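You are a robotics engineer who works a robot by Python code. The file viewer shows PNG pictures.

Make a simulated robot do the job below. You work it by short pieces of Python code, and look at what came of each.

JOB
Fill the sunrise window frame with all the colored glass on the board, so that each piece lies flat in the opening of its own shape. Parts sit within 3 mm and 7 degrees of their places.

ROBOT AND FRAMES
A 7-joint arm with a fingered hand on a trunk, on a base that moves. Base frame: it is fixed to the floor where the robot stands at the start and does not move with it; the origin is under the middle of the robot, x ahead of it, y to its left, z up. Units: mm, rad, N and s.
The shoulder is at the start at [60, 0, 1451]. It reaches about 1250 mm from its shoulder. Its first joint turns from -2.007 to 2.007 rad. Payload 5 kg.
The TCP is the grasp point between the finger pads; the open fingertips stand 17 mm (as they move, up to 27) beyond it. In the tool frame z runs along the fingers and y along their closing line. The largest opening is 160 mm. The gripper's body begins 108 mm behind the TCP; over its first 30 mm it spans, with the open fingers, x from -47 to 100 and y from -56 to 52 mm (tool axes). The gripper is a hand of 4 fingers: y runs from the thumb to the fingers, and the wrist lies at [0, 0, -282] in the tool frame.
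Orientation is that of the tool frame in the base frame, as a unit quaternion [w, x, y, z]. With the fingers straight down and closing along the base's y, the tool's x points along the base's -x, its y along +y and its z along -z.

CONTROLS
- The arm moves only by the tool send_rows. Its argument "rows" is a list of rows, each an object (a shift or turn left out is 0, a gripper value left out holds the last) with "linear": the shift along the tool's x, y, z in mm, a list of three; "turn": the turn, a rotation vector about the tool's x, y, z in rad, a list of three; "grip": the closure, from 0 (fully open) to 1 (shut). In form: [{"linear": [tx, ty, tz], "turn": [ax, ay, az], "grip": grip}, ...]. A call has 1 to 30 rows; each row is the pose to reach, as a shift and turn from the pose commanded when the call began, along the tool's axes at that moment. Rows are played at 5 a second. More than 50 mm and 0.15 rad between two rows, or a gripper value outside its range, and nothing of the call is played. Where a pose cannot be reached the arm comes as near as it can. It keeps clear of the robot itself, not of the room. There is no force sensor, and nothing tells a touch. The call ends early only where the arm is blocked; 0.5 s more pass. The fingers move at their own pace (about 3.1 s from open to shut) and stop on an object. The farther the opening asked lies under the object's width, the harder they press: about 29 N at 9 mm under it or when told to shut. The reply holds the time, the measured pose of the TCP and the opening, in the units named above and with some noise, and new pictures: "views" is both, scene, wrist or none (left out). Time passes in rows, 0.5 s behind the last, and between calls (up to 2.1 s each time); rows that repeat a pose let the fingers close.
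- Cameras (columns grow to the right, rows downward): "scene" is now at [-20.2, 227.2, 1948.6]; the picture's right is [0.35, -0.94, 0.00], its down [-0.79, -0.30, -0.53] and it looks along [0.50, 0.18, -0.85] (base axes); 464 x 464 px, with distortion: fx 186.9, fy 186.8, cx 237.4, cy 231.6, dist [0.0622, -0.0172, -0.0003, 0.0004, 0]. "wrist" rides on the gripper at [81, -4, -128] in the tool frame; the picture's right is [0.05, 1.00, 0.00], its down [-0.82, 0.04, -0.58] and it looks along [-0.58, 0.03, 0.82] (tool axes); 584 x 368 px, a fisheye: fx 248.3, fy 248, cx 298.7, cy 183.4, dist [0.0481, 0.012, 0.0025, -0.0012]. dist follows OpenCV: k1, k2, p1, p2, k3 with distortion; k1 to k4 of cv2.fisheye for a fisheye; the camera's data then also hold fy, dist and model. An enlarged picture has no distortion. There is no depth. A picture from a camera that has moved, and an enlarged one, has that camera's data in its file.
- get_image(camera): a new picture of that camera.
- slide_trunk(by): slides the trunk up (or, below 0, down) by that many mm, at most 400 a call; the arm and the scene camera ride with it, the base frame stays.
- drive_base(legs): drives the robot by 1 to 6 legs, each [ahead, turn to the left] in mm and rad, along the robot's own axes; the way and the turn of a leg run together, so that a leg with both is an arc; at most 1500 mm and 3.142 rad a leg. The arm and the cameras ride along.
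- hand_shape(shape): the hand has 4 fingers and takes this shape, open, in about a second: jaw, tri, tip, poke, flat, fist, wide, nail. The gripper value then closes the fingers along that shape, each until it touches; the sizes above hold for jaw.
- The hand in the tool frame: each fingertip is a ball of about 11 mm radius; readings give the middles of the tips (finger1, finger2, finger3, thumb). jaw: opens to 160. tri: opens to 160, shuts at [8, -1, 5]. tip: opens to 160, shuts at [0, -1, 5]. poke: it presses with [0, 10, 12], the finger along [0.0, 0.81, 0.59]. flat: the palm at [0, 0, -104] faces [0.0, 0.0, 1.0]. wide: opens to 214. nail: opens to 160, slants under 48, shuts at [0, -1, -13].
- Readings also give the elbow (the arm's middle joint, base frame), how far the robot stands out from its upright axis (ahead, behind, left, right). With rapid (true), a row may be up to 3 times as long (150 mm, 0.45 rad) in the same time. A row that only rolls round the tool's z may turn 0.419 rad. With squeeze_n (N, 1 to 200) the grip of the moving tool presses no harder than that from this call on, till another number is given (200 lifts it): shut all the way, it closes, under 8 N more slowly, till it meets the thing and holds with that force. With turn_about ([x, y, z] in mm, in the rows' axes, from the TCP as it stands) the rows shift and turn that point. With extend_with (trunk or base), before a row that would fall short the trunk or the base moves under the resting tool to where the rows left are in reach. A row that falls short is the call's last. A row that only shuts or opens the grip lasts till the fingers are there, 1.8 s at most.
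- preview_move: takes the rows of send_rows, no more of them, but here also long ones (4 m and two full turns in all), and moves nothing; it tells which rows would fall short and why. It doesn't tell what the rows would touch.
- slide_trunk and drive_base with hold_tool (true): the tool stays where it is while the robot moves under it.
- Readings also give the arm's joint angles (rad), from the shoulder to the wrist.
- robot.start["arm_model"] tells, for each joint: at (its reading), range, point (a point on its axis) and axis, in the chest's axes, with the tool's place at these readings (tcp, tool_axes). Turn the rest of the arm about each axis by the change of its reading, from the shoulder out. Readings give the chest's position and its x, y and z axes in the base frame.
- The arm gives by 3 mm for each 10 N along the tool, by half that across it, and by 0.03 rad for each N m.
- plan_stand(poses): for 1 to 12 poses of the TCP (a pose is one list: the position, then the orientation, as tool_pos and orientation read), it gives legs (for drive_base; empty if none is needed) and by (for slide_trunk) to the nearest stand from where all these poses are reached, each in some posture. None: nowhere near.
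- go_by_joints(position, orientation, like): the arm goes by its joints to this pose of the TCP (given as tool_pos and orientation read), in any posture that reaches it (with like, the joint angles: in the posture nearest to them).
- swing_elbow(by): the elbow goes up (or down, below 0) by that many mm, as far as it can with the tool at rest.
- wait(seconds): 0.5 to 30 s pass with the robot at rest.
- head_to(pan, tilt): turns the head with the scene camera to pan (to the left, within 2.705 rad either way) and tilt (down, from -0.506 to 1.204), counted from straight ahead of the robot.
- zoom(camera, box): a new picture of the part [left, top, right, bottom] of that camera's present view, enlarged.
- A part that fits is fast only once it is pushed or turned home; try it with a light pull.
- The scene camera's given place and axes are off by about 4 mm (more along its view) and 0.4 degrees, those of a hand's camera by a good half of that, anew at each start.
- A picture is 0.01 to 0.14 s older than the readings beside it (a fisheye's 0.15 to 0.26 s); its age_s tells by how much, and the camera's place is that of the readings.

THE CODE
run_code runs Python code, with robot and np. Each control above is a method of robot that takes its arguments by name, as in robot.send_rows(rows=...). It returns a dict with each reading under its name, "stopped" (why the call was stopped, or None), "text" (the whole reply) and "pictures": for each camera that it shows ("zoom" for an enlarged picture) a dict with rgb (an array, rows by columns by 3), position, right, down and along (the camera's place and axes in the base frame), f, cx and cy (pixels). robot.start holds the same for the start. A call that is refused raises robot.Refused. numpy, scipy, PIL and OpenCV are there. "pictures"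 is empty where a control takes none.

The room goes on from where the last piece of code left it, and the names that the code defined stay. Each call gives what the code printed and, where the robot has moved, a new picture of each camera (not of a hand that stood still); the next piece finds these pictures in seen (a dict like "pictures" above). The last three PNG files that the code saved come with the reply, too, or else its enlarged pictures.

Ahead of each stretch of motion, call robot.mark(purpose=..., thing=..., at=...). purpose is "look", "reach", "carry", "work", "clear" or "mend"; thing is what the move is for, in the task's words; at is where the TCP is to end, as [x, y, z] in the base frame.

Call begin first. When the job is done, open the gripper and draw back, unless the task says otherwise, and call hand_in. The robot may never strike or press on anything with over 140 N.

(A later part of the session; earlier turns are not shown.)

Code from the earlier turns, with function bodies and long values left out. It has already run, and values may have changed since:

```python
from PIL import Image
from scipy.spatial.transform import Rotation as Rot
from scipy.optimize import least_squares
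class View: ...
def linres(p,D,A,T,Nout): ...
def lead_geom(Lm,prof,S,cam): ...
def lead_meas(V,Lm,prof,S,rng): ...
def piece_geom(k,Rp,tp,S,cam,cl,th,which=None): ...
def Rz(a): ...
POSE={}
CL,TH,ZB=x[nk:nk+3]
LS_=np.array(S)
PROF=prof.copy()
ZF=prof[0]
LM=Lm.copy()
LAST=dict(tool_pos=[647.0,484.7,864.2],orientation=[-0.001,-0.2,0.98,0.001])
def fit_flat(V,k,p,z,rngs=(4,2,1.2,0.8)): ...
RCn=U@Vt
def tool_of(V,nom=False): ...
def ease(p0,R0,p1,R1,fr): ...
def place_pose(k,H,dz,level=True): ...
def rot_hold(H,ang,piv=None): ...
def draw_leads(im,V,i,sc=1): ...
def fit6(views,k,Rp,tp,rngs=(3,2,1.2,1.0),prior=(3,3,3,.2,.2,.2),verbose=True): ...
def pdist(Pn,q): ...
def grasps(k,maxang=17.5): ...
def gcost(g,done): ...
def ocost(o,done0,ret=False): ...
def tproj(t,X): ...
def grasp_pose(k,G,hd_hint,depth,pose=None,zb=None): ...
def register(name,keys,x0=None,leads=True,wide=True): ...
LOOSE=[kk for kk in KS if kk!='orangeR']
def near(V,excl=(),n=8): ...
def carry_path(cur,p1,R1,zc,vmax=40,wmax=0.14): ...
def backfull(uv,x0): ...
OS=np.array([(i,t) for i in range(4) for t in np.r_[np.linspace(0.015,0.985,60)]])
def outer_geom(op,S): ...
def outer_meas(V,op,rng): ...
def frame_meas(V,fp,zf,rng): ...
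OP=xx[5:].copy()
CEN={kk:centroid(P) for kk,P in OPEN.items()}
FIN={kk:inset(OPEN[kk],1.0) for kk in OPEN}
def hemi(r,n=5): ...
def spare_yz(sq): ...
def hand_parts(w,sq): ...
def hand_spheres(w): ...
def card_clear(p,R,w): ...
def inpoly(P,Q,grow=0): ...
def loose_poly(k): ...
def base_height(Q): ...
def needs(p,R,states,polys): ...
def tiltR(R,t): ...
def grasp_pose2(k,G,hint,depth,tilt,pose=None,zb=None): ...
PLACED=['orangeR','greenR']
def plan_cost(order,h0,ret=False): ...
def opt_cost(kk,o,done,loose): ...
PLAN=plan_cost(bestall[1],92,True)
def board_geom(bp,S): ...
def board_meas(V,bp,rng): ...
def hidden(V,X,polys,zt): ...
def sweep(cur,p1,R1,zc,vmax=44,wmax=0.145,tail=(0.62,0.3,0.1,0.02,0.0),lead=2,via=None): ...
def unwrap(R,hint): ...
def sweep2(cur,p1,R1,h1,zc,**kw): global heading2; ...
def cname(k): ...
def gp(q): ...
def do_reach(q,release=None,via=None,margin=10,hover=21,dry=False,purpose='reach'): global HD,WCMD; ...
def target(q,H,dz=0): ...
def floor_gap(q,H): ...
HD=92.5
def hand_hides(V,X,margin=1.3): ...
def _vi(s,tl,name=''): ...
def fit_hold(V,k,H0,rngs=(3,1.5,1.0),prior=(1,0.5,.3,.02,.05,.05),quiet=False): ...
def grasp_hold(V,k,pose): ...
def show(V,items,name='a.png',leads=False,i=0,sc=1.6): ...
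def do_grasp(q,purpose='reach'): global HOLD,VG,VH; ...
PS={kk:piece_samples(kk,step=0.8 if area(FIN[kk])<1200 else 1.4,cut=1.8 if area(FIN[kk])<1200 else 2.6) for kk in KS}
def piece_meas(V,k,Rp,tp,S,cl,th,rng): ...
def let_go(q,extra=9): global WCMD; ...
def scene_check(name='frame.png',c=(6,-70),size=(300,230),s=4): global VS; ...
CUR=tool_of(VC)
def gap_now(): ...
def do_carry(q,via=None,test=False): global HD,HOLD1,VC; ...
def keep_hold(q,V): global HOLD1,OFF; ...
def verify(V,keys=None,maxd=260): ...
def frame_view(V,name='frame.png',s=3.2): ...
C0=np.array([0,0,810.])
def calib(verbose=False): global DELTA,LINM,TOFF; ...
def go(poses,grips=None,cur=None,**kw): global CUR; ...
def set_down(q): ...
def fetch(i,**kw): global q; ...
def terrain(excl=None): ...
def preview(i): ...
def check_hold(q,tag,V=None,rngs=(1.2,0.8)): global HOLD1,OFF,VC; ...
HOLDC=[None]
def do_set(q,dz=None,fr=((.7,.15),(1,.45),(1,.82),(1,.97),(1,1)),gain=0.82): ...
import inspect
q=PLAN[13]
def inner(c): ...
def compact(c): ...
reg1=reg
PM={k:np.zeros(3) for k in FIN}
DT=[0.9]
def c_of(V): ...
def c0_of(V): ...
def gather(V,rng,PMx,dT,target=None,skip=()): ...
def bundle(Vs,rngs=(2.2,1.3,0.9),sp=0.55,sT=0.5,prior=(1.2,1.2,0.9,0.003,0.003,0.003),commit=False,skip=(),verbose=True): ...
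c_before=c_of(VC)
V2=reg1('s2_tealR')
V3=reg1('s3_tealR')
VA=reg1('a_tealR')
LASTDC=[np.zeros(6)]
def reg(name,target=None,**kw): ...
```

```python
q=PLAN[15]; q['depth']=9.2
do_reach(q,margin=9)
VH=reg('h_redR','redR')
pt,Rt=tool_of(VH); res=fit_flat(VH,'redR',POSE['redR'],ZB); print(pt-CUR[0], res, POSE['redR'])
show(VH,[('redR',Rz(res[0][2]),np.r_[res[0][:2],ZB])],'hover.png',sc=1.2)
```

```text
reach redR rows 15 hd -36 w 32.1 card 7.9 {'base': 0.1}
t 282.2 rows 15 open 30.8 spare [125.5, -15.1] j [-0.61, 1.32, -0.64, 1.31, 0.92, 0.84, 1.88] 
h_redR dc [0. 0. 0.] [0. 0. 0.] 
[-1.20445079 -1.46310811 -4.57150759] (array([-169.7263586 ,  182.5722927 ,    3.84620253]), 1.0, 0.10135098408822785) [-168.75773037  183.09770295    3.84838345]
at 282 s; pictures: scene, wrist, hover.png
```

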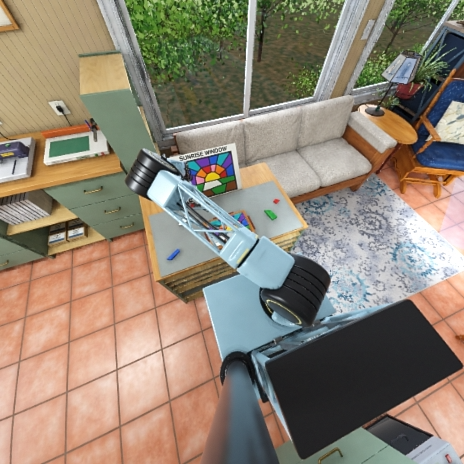

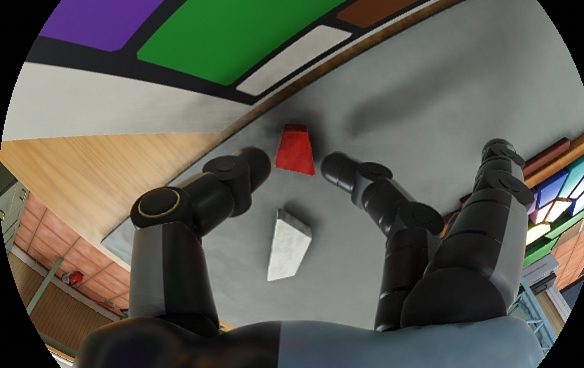

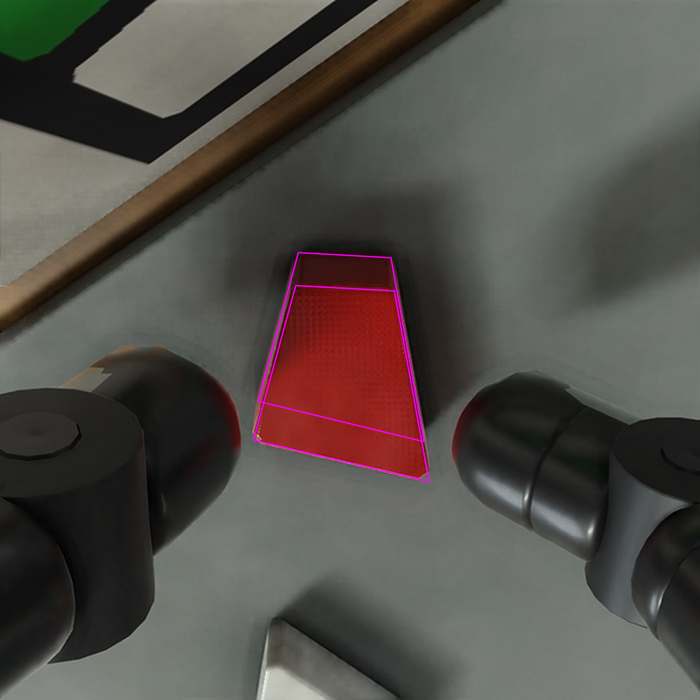

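```python
q['depth']=9.3
do_grasp(q); do_carry(q); frame_view(VC); print(floor_gap(q,HOLD1))
```

```text
h_redR dc [0. 0. 0.] [0. 0. 0.] 
piece moved [-1.  -0.5] -0.1 seen 1.0 res 0.1
hover err [-1.2 -1.5 -4.6]
t 284.7 rows 6 open 19.5 spare [110.2, -3.1] j [-0.61, 1.34, -0.65, 1.3, 0.95, 0.82, 1.87] 
g_redR dc [-0.2  0.   0.3] [-0.     0.001 -0.   ] board:7/0.05
hold: d [ 0.77  0.86 -0.  ] [ 0.001 -0.001  0.002] bias -0.11 [25, 14, 19, 34] res 0.117
grasp err [ 0.9 -1.4 -0.6] depth 9.9 gap 21.3 of 23.1 piece moved [1.1 0.1] -0.1 seen 0.77 res 0.12
carry redR rows 27 card 13.9 {'base': 0.4, 'orangeR': 13.6, 'greenR': 14.2, 'blueT': 1.1, 'purpleT': 3.8}
t 290.3 rows 27 open 20.7 spare [109.6, -2.0] j [0.12, 0.96, 0.01, 2.1, 0.13, 0.09, -0.49] 
c_redR dc [0.2 0.8 0.7] [ 0.001 -0.    -0.001] greenL:156/0.08 leads:73/0.02 frame:109/0.04
c_redR dc [-0.   0.7  0.7] [ 0.001 -0.001  0.   ] sd [0.31 0.26 0.15] leads:71/0.01 frame:109/0.05 orangeR:46/0.02 greenR:35/0.03 pinkT:61/0.07 pinkL:47/0.06 greenB:77/0.10 orangeL:82/0.07 blueT:86/0.03 purpleR:50/0.02 sun:57/0.04 tealL:44/0.02 blueR:32/0.02 purpleT:58/0.05
dT 1.20 blueR(-0.4,-0.5,0.8) blueT(0.2,-1.0,-0.4) greenB(0.4,0.2,-0.3) greenR(-0.3,-0.7,-0.3) orangeL(0.3,0.4,-0.2) orangeR(-0.3,-0.1,0.4) pinkL(0.1,-0.1,0.1) pinkT(1.0,0.3,-0.3) purpleR(0.1,0.6,0.2) purpleT(0.3,-1.0,0.1) sun(-0.4,0.6,-0.1) tealL(0.3,0.3,0.3)
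hold: d [-0.05  0.92 -0.05] [ 0.012 -0.045 -0.024] bias -0.02 [22, 14, 18, 34] res 0.107
tool err [0.  0.2 0.5] | piece off [ 0.44  1.07 18.73] rot [-0.013 -0.055  0.019] overlap 0.15 low 17.7 seen 0.74
(14.264255879114216, {'base': 0.4854390897465919, 'orangeR': 13.664255879114194, 'greenR': 14.264255879114216, 'blueT': 2.7988920688389953, 'purpleT': 2.7988920688389953})
at 290 s; pictures: scene, wrist, grasp.png, c_.png, frame.png
```

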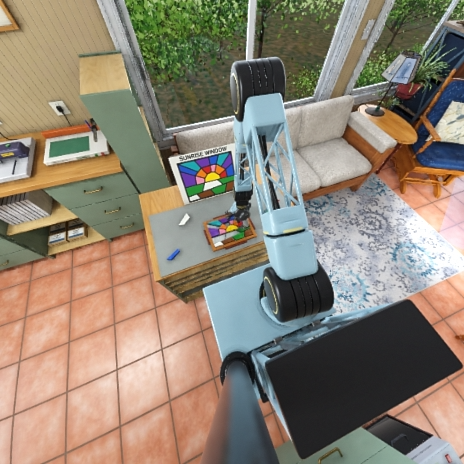

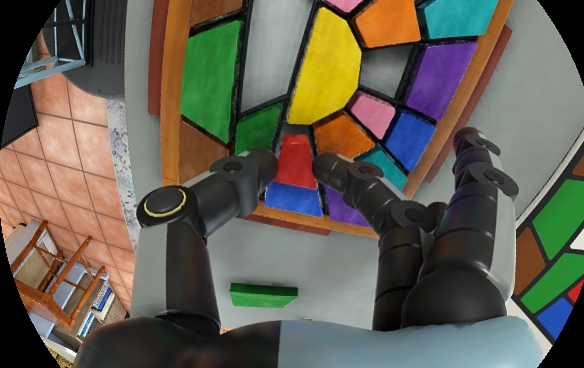

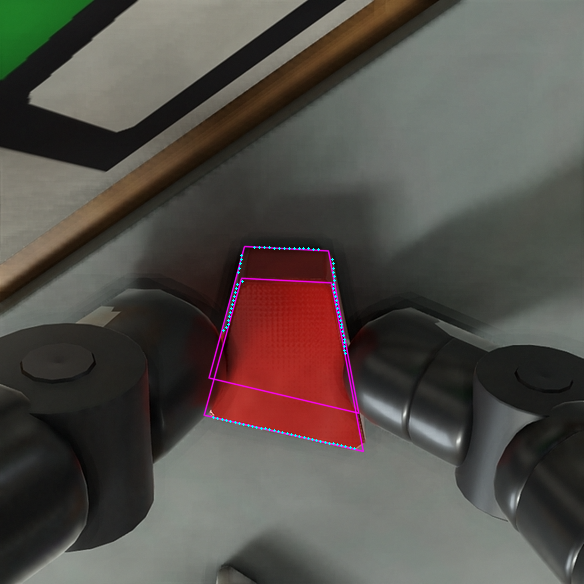

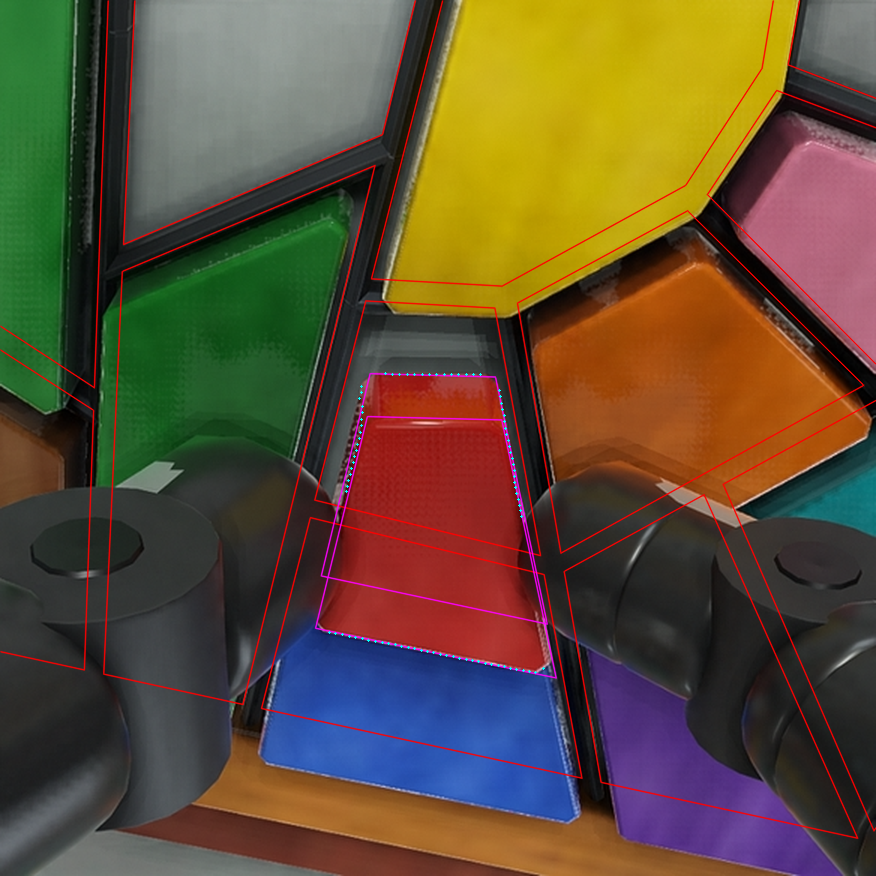

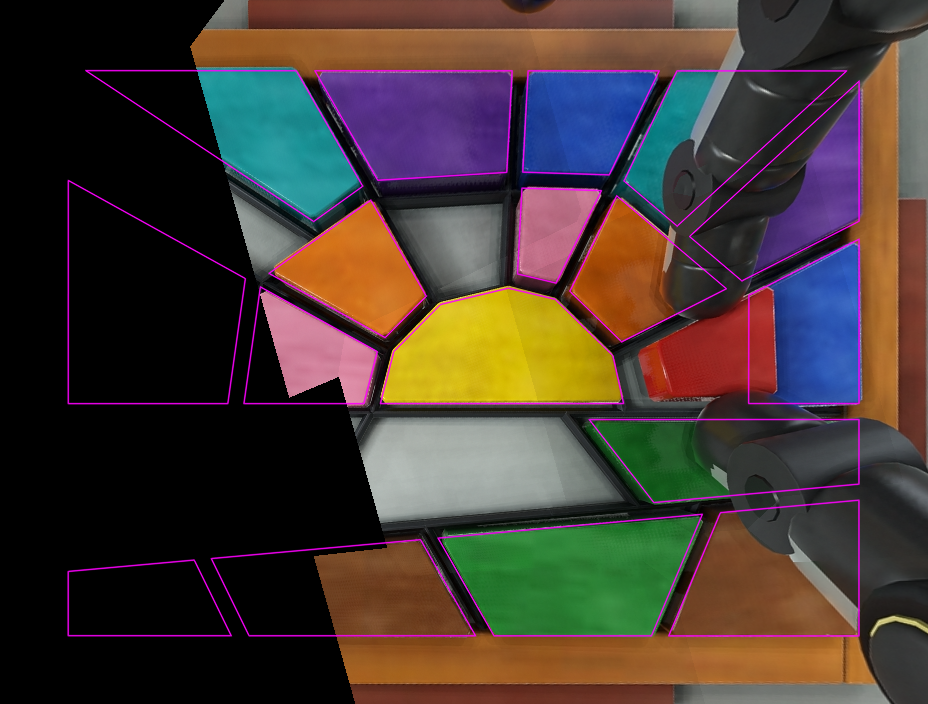

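```python
HOLD=HOLD1; HOLDC[0]=HOLD
do_set(q,dz=14.9,fr=((0.8,0.3),(1,0.7),(1,0.95),(1,1)),gain=0.85)
pt,Rt=tool_of(VC)
show(VC,[(q['k'],Rt@HOLD1[0],pt+Rt@HOLD1[1])],'s2.png',leads=False,sc=2.2)
```

```text
set redR dz 14.9
t 291.4 rows 4 open 20.7 spare [109.6, -2.0] j [0.14, 0.96, 0.02, 2.1, 0.13, 0.08, -0.49] 
s_redR dc [0.  0.2 0.5] [ 0.001 -0.001 -0.002] greenL:156/0.09 leads:77/0.02 frame:108/0.05
s_redR dc [-0.2  0.1  0.5] [ 0.002 -0.002 -0.001] sd [0.3  0.24 0.15] leads:77/0.01 frame:108/0.05 orangeR:37/0.03 greenR:38/0.10 pinkT:61/0.07 pinkL:47/0.05 greenB:77/0.09 orangeL:82/0.07 blueT:86/0.04 purpleR:50/0.03 sun:57/0.04 tealL:44/0.02 blueR:32/0.02 purpleT:58/0.06
dT 1.17 blueR(-0.3,-0.5,0.8) blueT(0.1,-1.0,-0.3) greenB(0.4,0.2,-0.3) greenR(-0.3,-0.5,0.0) orangeL(0.4,0.5,-0.2) orangeR(-0.2,-0.1,0.4) pinkL(0.1,-0.1,0.2) pinkT(1.0,0.2,-0.2) purpleR(0.1,0.6,0.2) purpleT(0.3,-1.0,0.1) sun(-0.4,0.6,-0.1) tealL(0.3,0.3,0.3)
hold: d [ 0.   -0.05 -0.01] [ 0.001 -0.001  0.001] bias -0.04 [22, 14, 17, 34] res 0.134
tool err [-0.1 -1.2 -0.1] | piece off [-0.07 -0.95 14.8 ] rot [-0.01  -0.048  0.009] overlap 0.09 low 13.9 seen 0.73
at 291 s; pictures: scene, wrist, s_.png, s2.png
```

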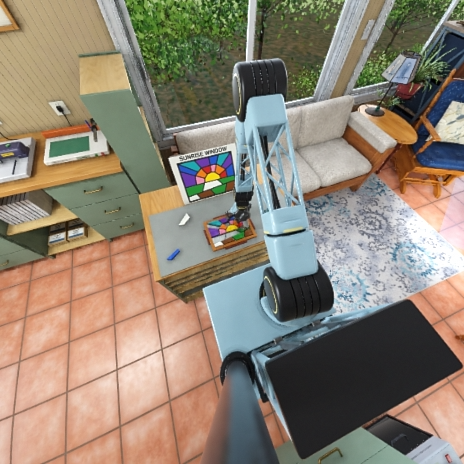

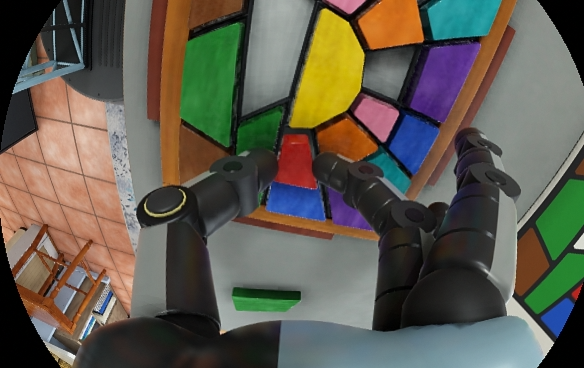

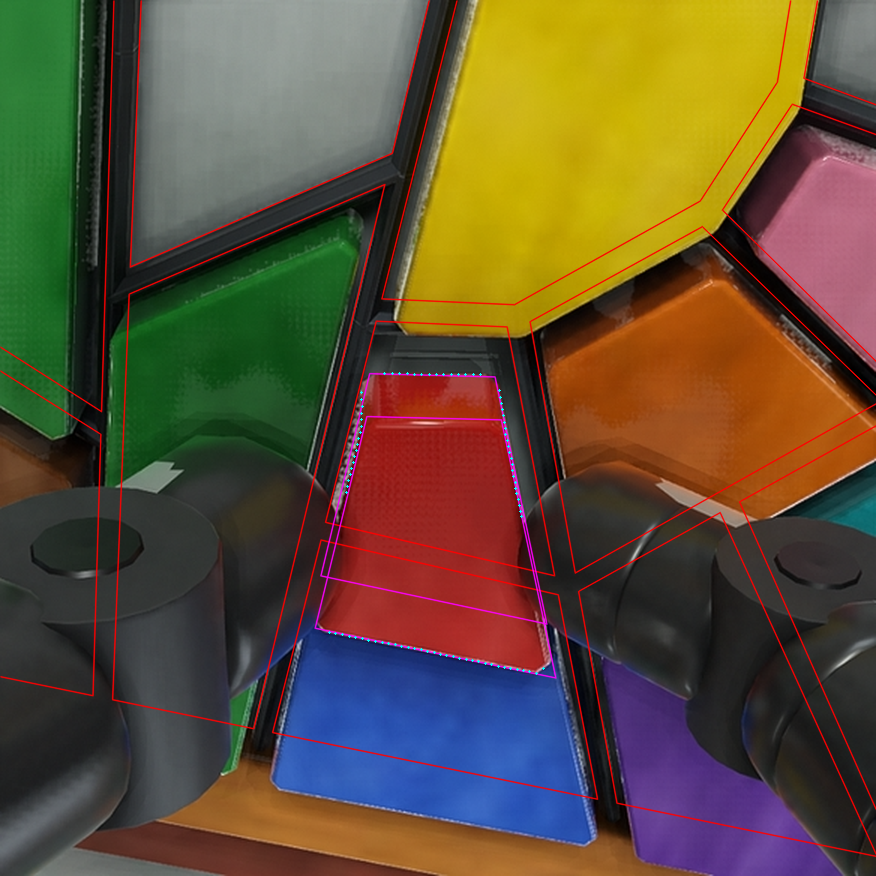

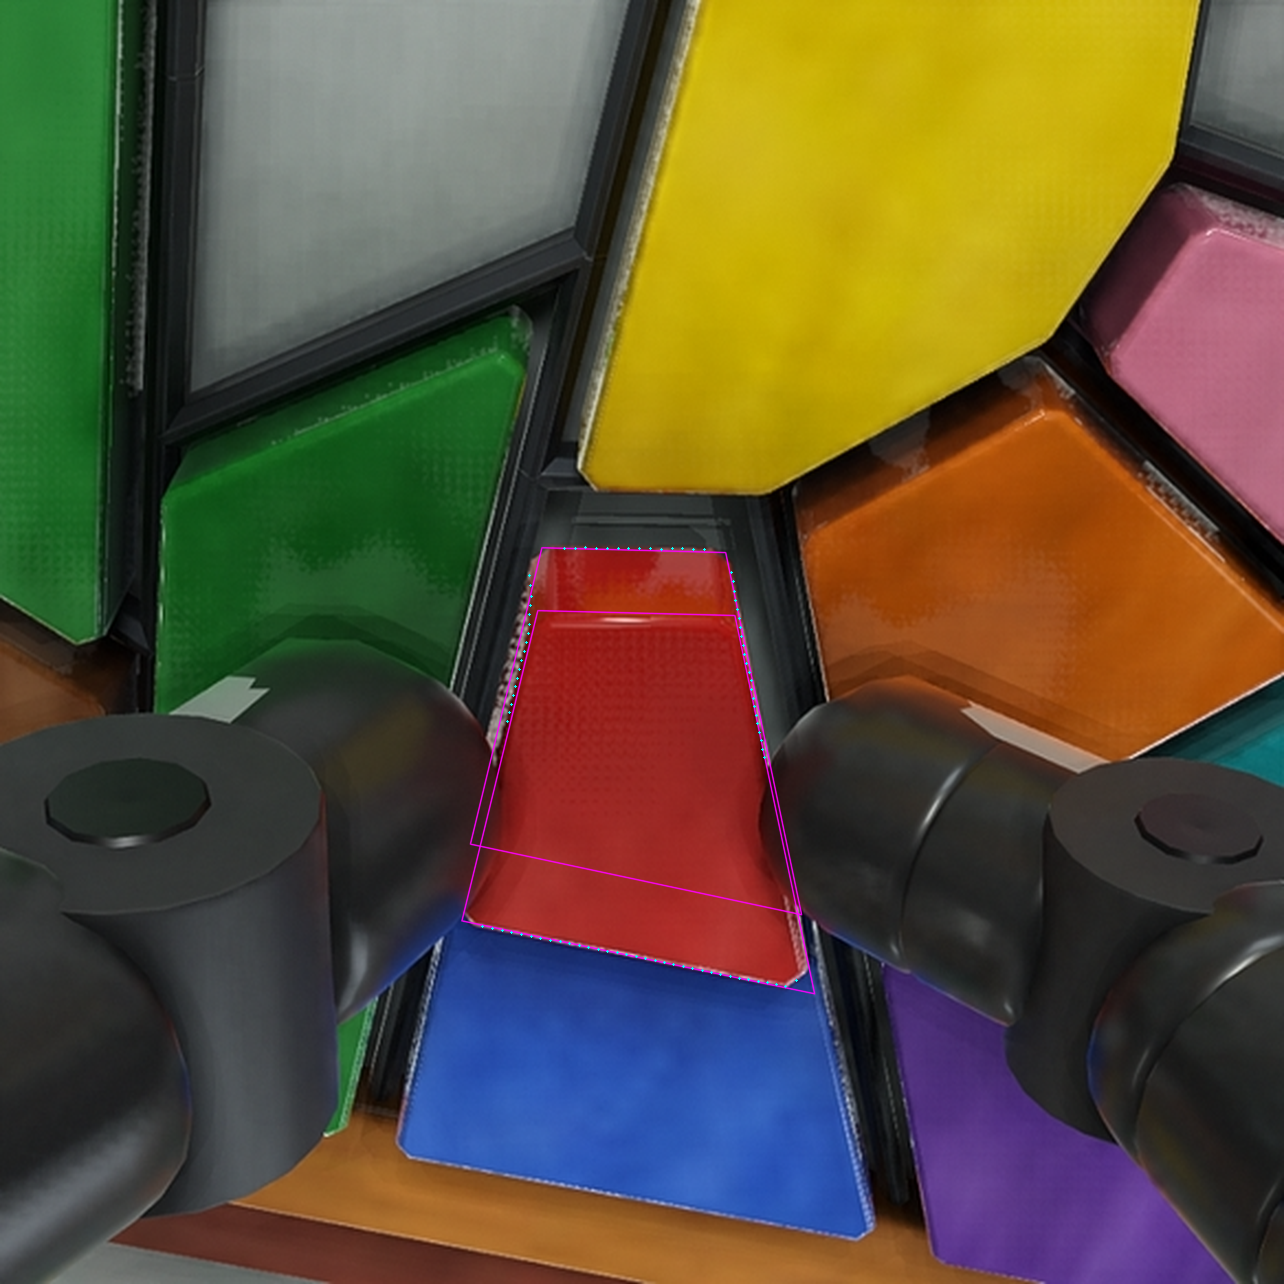

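```python
do_set(q,dz=14.6,fr=((1,1),),gain=0.7)
assert over<0.3 and np.abs(OFF[0][:2]).max()<1.2
let_go(q)
VA=reg('a_redR')
show(VA,[('redR',np.eye(3),np.r_[CEN['redR'],ZF+DT[0]])],'a.png',leads=False,sc=1.5)
preview(16); do_reach(PLAN[16],dry=True)
```

```text
set redR dz 14.6
t 292.0 rows 1 open 20.8 spare [109.6, -2.0] j [0.12, 0.96, 0.0, 2.1, 0.14, 0.09, -0.48] 
s_redR dc [1.8 0.2 0.4] [-0.     0.008  0.003] greenL:156/0.09 leads:71/0.02 frame:106/0.05
s_redR dc [1.  0.  0.2] [0.001 0.005 0.004] sd [0.33 0.26 0.15] leads:65/0.02 frame:106/0.08 orangeR:40/0.02 greenR:36/0.09 pinkT:61/0.08 pinkL:44/0.04 greenB:77/0.10 orangeL:82/0.07 blueT:86/0.02 purpleR:49/0.03 sun:57/0.04 tealL:42/0.02 blueR:32/0.02 purpleT:58/0.06
dT 1.08 blueR(-0.3,-0.5,0.8) blueT(-0.0,-0.9,-0.2) greenB(0.2,0.2,-0.3) greenR(-0.3,-0.6,-0.1) orangeL(0.2,0.4,-0.2) orangeR(-0.3,-0.0,0.4) pinkL(0.1,-0.2,0.0) pinkT(0.8,0.3,-0.1) purpleR(0.2,0.7,0.2) purpleT(0.2,-1.0,0.1) sun(-0.5,0.6,-0.2) tealL(0.1,0.2,0.3)
hold: d [-0.01 -0.25 -0.01] [ 0.001 -0.001  0.004] bias -0.03 [23, 14, 17, 34] res 0.112
tool err [ 0.6  0.2 -0.2] | piece off [ 0.59 -0.38 14.38] rot [-0.017 -0.051 -0.002] overlap -0.38 low 13.4 seen 0.74
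Traceback (most recent call last):
  File "code123", line 2, in <module>
    assert over<0.3 and np.abs(OFF[0][:2]).max()<1.2
           ^^^^
NameError: name 'over' is not defined
at 292 s; pictures: scene, wrist, s_.png
```

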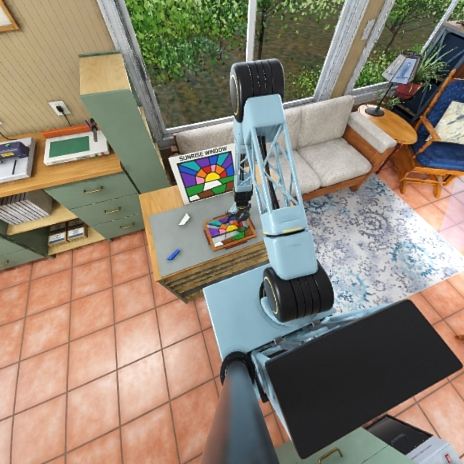

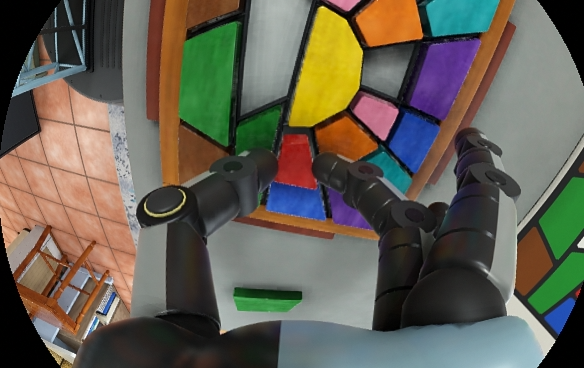

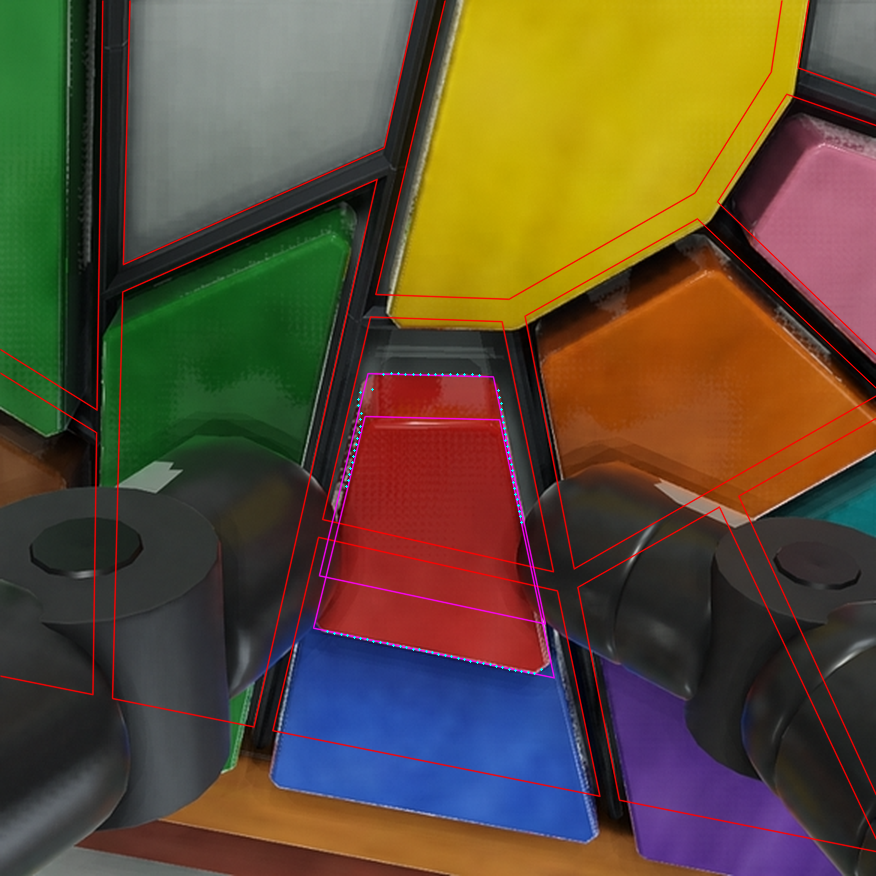

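```python
check_hold(q,'s_')
assert np.abs(OFF[0][:2]).max()<1.3
let_go(q)
VA=reg('a_redR')
show(VA,[('redR',np.eye(3),np.r_[CEN['redR'],ZF+DT[0]])],'a.png',leads=False,sc=1.5)
preview(16); do_reach(PLAN[16],dry=True)
```

```text
s_redR dc [1.8 0.2 0.3] [-0.     0.008  0.003] greenL:156/0.09 leads:79/0.02 frame:104/0.05
s_redR dc [1.  0.  0.2] [0.001 0.005 0.003] sd [0.32 0.25 0.15] leads:74/0.02 frame:104/0.07 orangeR:41/0.02 greenR:36/0.09 pinkT:61/0.09 pinkL:44/0.04 greenB:77/0.10 orangeL:82/0.07 blueT:86/0.02 purpleR:49/0.03 sun:57/0.04 tealL:42/0.02 blueR:32/0.02 purpleT:58/0.06
dT 1.09 blueR(-0.3,-0.5,0.8) blueT(-0.0,-1.0,-0.2) greenB(0.2,0.2,-0.3) greenR(-0.3,-0.6,-0.1) orangeL(0.3,0.4,-0.2) orangeR(-0.3,-0.1,0.4) pinkL(0.1,-0.1,0.0) pinkT(0.8,0.3,-0.1) purpleR(0.2,0.6,0.2) purpleT(0.2,-1.0,0.1) sun(-0.5,0.6,-0.2) tealL(0.2,0.2,0.3)
hold: d [-0.01 -0.25 -0.01] [ 0.001 -0.001  0.004] bias -0.03 [23, 14, 17, 34] res 0.112
tool err [ 0.6  0.2 -0.2] | piece off [ 0.63 -0.39 14.35] rot [-0.017 -0.051 -0.002] overlap -0.34 low 13.4 seen 0.74
t 293.4 rows 1 open 28.8 spare [123.5, -15.7] j [0.12, 0.96, 0.0, 2.1, 0.14, 0.09, -0.48] 
a_redR dc [0.1 0.6 0.1] [ 0.002 -0.    -0.   ] greenL:156/0.09 leads:72/0.02 frame:111/0.05
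a_redR dc [-0.2  0.5  0.1] [ 0.002 -0.001  0.   ] sd [0.28 0.24 0.14] leads:71/0.01 frame:110/0.04 orangeR:45/0.02 greenR:51/0.09 pinkT:61/0.09 pinkL:43/0.05 greenB:77/0.09 orangeL:82/0.07 blueT:86/0.03 purpleR:52/0.03 sun:57/0.05 tealL:41/0.02 blueR:32/0.02 purpleT:58/0.06 redR:31/0.12
dT 1.23 blueR(-0.4,-0.5,0.8) blueT(0.1,-1.0,-0.4) greenB(0.3,0.2,-0.3) greenR(-0.5,-0.6,0.1) orangeL(0.3,0.4,-0.2) orangeR(-0.3,-0.1,0.5) pinkL(0.1,-0.1,0.1) pinkT(0.9,0.2,-0.1) purpleR(0.0,0.6,0.2) purpleT(0.3,-1.0,0.0) redR(0.7,-0.0,-0.1) sun(-0.4,0.6,-0.1) tealL(0.2,0.3,0.3)
blueL pick open {'base': 0.3} squeezed {'base': 0.2} card 273
reach blueL rows 17 hd 122 w 30.3 card 165.4 {'base': 0.3}
at 293 s; pictures: scene, wrist, s_.png, a.png
```

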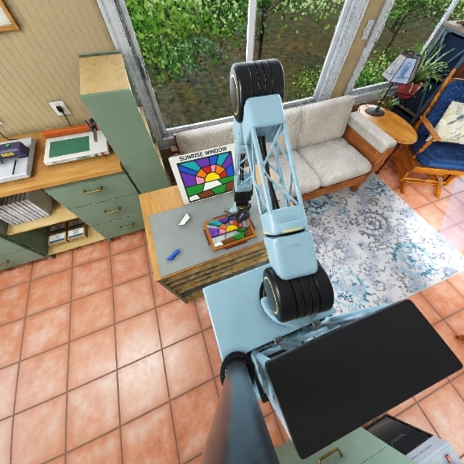

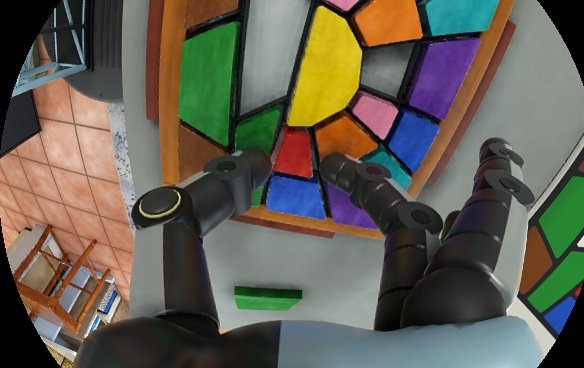

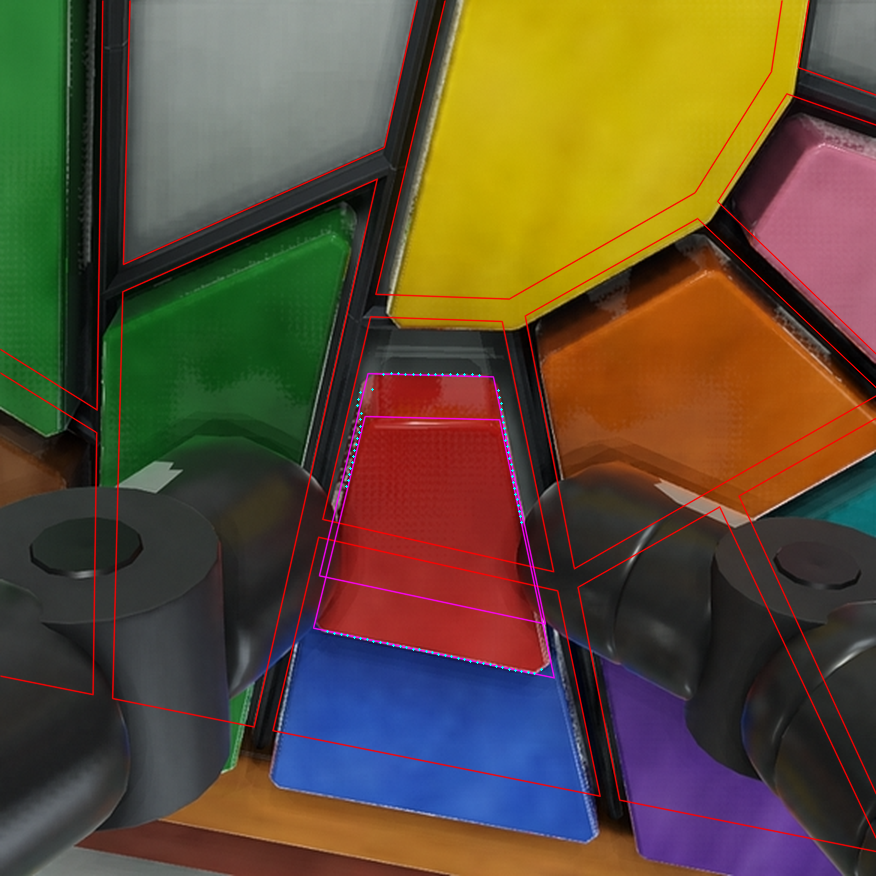

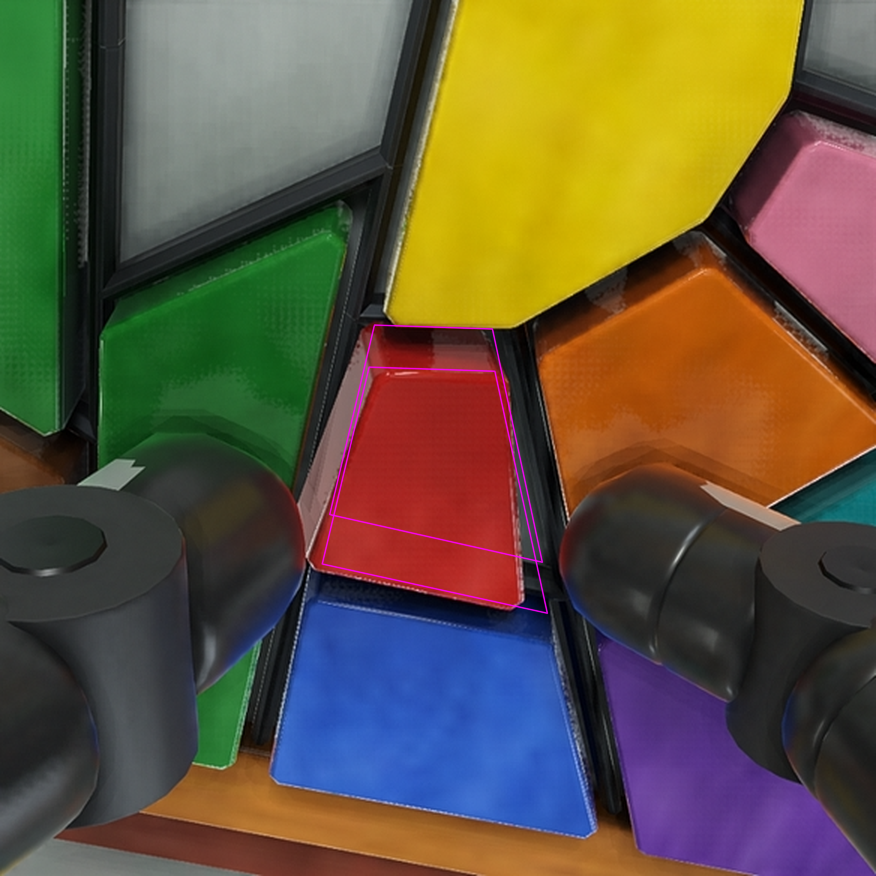

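```python
VA=reg('a_redR')
pt,Rt=tool_of(VA)
print('FIN',np.round(FIN['redR'],1),'CEN',CEN['redR'])
PLACED.remove('redR')
best=None
for tl in (-0.12,-0.2,-0.26):
  for dy in (-1,-2.5):
    Rp=Rot.from_rotvec([tl,0,0]).as_matrix(); tp=np.r_[CEN['redR']+[0,dy],ZF+2.5]
    H0=(Rt.T@Rp,Rt.T@(tp-pt))
    TOPS=False
    H=fit_hold(VA,'redR',H0,rngs=(2.5,1.5,1.0),prior=(1.5,1.5,1.0,0.1,0.1,0.06))
    TOPS=True
    Rp2=Rt@H[0]; tp2=pt+Rt@H[1]
    print(np.round(tp2-np.r_[CEN['redR'],ZF],1),np.round(Rot.from_matrix(Rp2).as_rotvec(),3),VA.hold_q)
    if best is None or VA.hold_q[1]/VA.hold_q[0]<best[0]: best=(VA.hold_q[1]/VA.hold_q[0],Rp2,tp2)
show(VA,[('redR',best[1],best[2])],'a.png',leads=False,sc=2.2)
P=np.c_[FIN['redR']-CEN['redR'],np.zeros(4)]@best[1].T+best[2]; print(np.round(P-[0,0,ZF],1))
print(np.round(pt+np.array(LAST['fingertips'])@Rt.T-[0,0,ZF],1), LAST['fingertips'])
PLACED.append('redR')
z=robot.zoom(camera='wrist',box=[260,115,340,195])
Image.fromarray(z['pictures']['zoom']['rgb']).resize((900,900)).save('z.png') if 'Image' in globals() else None
```

```text
a_redR dc [0.1 0.6 0.1] [ 0.002 -0.    -0.   ] greenL:156/0.09 leads:58/0.02 frame:111/0.05
a_redR dc [-0.2  0.6  0.1] [ 0.002 -0.001  0.   ] sd [0.31 0.25 0.15] leads:55/0.01 frame:110/0.05 orangeR:45/0.02 greenR:51/0.11 pinkT:61/0.09 pinkL:43/0.05 greenB:77/0.08 orangeL:82/0.07 blueT:86/0.03 purpleR:52/0.03 sun:57/0.04 tealL:41/0.02 blueR:32/0.02 purpleT:58/0.06 redR:31/0.12
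dT 1.22 blueR(-0.4,-0.5,0.8) blueT(0.1,-1.0,-0.4) greenB(0.3,0.2,-0.3) greenR(-0.5,-0.6,0.1) orangeL(0.3,0.4,-0.2) orangeR(-0.2,-0.1,0.5) pinkL(0.1,-0.1,0.1) pinkT(0.9,0.2,-0.1) purpleR(0.0,0.6,0.2) purpleT(0.3,-1.0,0.0) redR(0.7,-0.0,-0.1) sun(-0.4,0.6,-0.1) tealL(0.3,0.2,0.3)
FIN [[ 90.  -54.8]
 [ 57.7 -71.2]
 [ 61.  -86.1]
 [ 90.  -86.1]] CEN [ 76.40989513 -73.75093736]
hold: d [ 0.31 -0.34  0.36] [-0.117 -0.087  0.094] bias -0.28 [37, 12, 27, 31] res 0.302
[0.4 0.  2.1] [ 0.013 -0.056 -0.097] (0.8991596638655462, 0.3024017758877522, array([ 0.30585816, -0.34089273,  0.36473775, -0.11740504, -0.086835  ,
        0.09402976, -0.28405064]))
hold: d [ 0.08  1.28 -0.07] [-0.084 -0.039  0.053] bias -0.01 [36, 13, 28, 31] res 0.434
[-0.1 -0.3  2.5] [-0.029 -0.018 -0.053] (0.907563025210084, 0.4343954457319841, array([ 0.08106244,  1.28416593, -0.0726163 , -0.0843904 , -0.03898856,
        0.05255738, -0.00782537]))
hold: d [ 0.64 -1.14  0.19] [-0.19  -0.124  0.069] bias -0.24 [37, 13, 28, 31] res 0.354
[0.4 0.  2.1] [ 0.011 -0.077 -0.076] (0.9159663865546218, 0.35441875201352985, array([ 0.64105246, -1.13627598,  0.18963758, -0.18973163, -0.12436769,
        0.06919024, -0.2352342 ]))
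hold: d [0.22 0.16 0.03] [-0.186 -0.079  0.09 ] bias -0.18 [37, 13, 28, 32] res 0.56
[ 0.1 -0.3  2.3] [-0.002 -0.031 -0.092] (0.9243697478991597, 0.5597895441965426, array([ 0.21714211,  0.16091439,  0.03434261, -0.18552416, -0.07888536,
        0.08962812, -0.18494419]))
hold: d [ 0.86 -1.54 -0.15] [-0.233 -0.129  0.036] bias -0.08 [32, 13, 29, 31] res 0.348
[0.3 0.  2.3] [-0.006 -0.075 -0.044] (0.8823529411764706, 0.34796204800884534, array([ 0.86130949, -1.54068972, -0.1517169 , -0.23278722, -0.12906466,
        0.03571565, -0.08410319]))
hold: d [-0.13 -0.42  0.15] [-0.234 -0.056  0.093] bias -0.16 [37, 13, 28, 32] res 0.597
[ 0.2 -0.3  2. ] [-0.019  0.004 -0.091] (0.9243697478991597, 0.5967209268886308, array([-0.13086127, -0.42013892,  0.14771826, -0.23436636, -0.05579492,
        0.09253429, -0.16409629]))
[[ 92.2 -56.2   3.1]
 [ 58.4 -69.4   1.1]
 [ 60.3 -84.6   1. ]
 [ 89.1 -87.4   2.6]]
[[ 18.9  42.2  50. ]
 [ 68.4 -47.5  26.9]
 [ 77.9  54.2  48.5]
 [ 78.9 -99.2  30.9]] [[30.4, 123.5, -15.7], [-0.1, 25.8, 7.8], [-29.8, 123.4, -14.0], [-0.1, -27.0, 4.0]]
at 293 s; pictures: a.png, z.png
```

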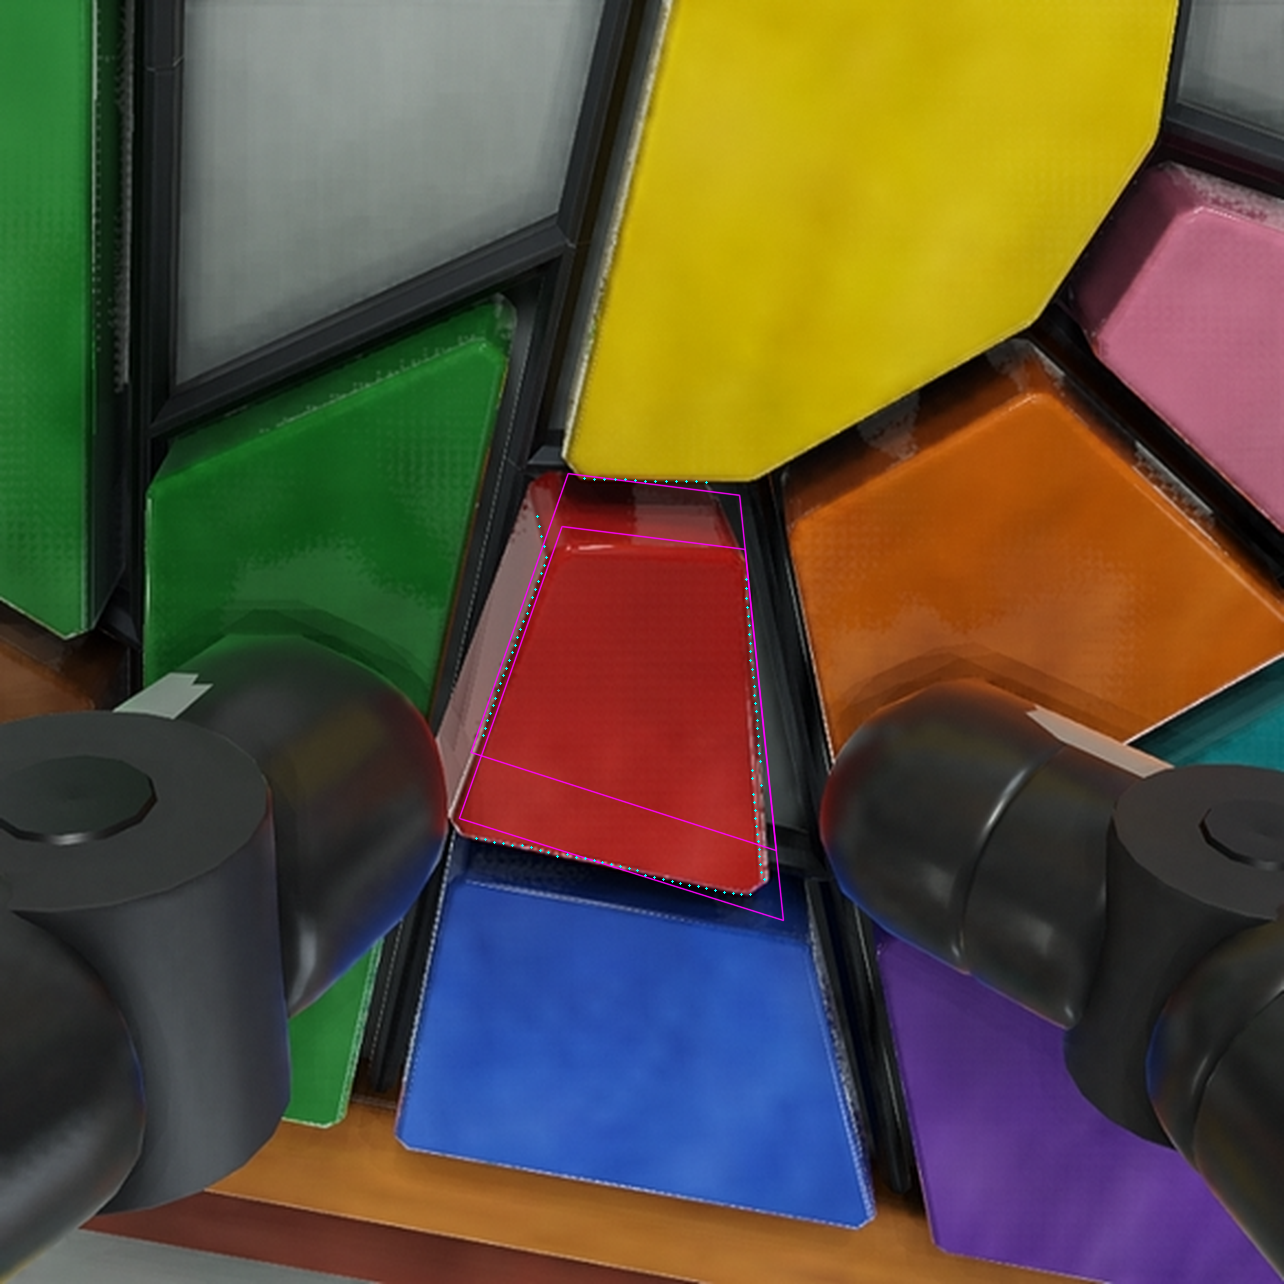

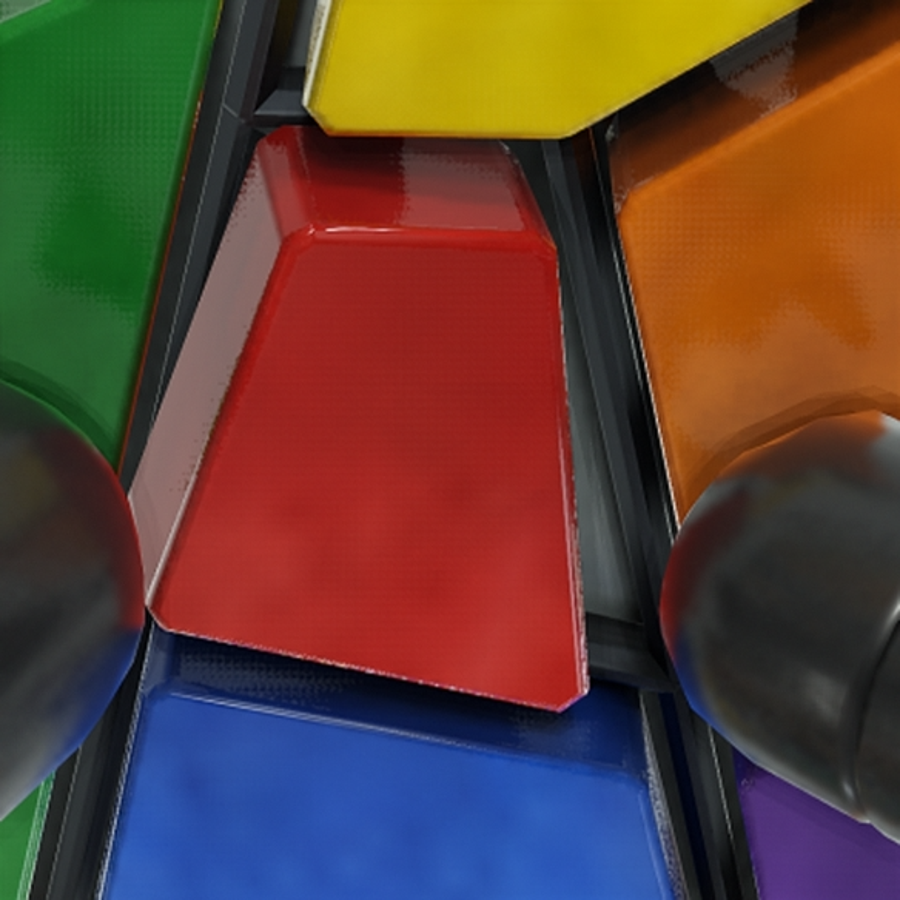

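```python
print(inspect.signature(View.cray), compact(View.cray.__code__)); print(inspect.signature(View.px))
def manual_fit(V,k,obs,x0,sc=2.2,th=13.5):
    P0=FIN[k]-CEN[k]; n=len(P0)
    def rs(x):
        R=Rot.from_rotvec(x[3:]).as_matrix(); t=np.r_[CEN[k],ZF]+x[:3]; out=[]
        for (i,z),pts in obs:
            A=R@np.r_[P0[i],z*th]+t; B=R@np.r_[P0[(i+1)%n],z*th]+t
            uv=(np.array(pts,float)+0.5)/sc-0.5
            D=np.array([V.cray(0,u) for u in uv]).reshape(-1,3)@V.R
            T_=(B-A)/np.linalg.norm(B-A); nn=np.cross(D,T_); nn/=np.linalg.norm(nn,axis=1,keepdims=True)
            out.append(nn@(V.p-A)/0.25)
        P=np.c_[P0,np.zeros(n)]@R.T+t
        return np.r_[np.concatenate(out),(P[:,2].min()-ZF-0.3)/0.4]
    s=least_squares(rs,x0); x=s.x
    R=Rot.from_rotvec(x[3:]).as_matrix(); t=np.r_[CEN[k],ZF]+x[:3]
    print(np.round(x,3),np.round(s.fun*0.25,2)); return R,t
obs=[((1,1),[(580,550),(725,559)]),((2,1),[(553,570),(456,812)]),((3,1),[(475,838),(745,892)]),((0,1),[(748,580),(767,870)]),((2,0),[(528,492),(440,732)])]
Rr,tr=manual_fit(VA,'redR',obs,np.array([0,-1.5,2.5,-0.2,0,-0.1]))
show(VA,[('redR',Rr,tr)],'a.png',leads=True,sc=2.2)
for z in (0,13.5): print(np.round(np.c_[FIN['redR']-CEN['redR'],np.full(4,z)]@Rr.T+tr-[0,0,ZF],1))
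```

```text
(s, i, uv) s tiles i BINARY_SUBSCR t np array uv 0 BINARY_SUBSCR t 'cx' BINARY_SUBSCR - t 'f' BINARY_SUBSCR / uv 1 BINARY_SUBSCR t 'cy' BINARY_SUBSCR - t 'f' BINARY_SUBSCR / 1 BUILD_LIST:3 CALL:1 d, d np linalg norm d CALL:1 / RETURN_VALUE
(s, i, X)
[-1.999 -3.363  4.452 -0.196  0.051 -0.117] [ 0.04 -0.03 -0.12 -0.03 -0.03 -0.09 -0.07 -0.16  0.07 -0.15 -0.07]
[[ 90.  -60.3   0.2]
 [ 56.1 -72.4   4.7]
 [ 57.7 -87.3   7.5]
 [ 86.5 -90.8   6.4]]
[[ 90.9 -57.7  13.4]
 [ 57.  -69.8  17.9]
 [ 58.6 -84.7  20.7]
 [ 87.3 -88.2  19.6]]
at 293 s; pictures: a.png
```

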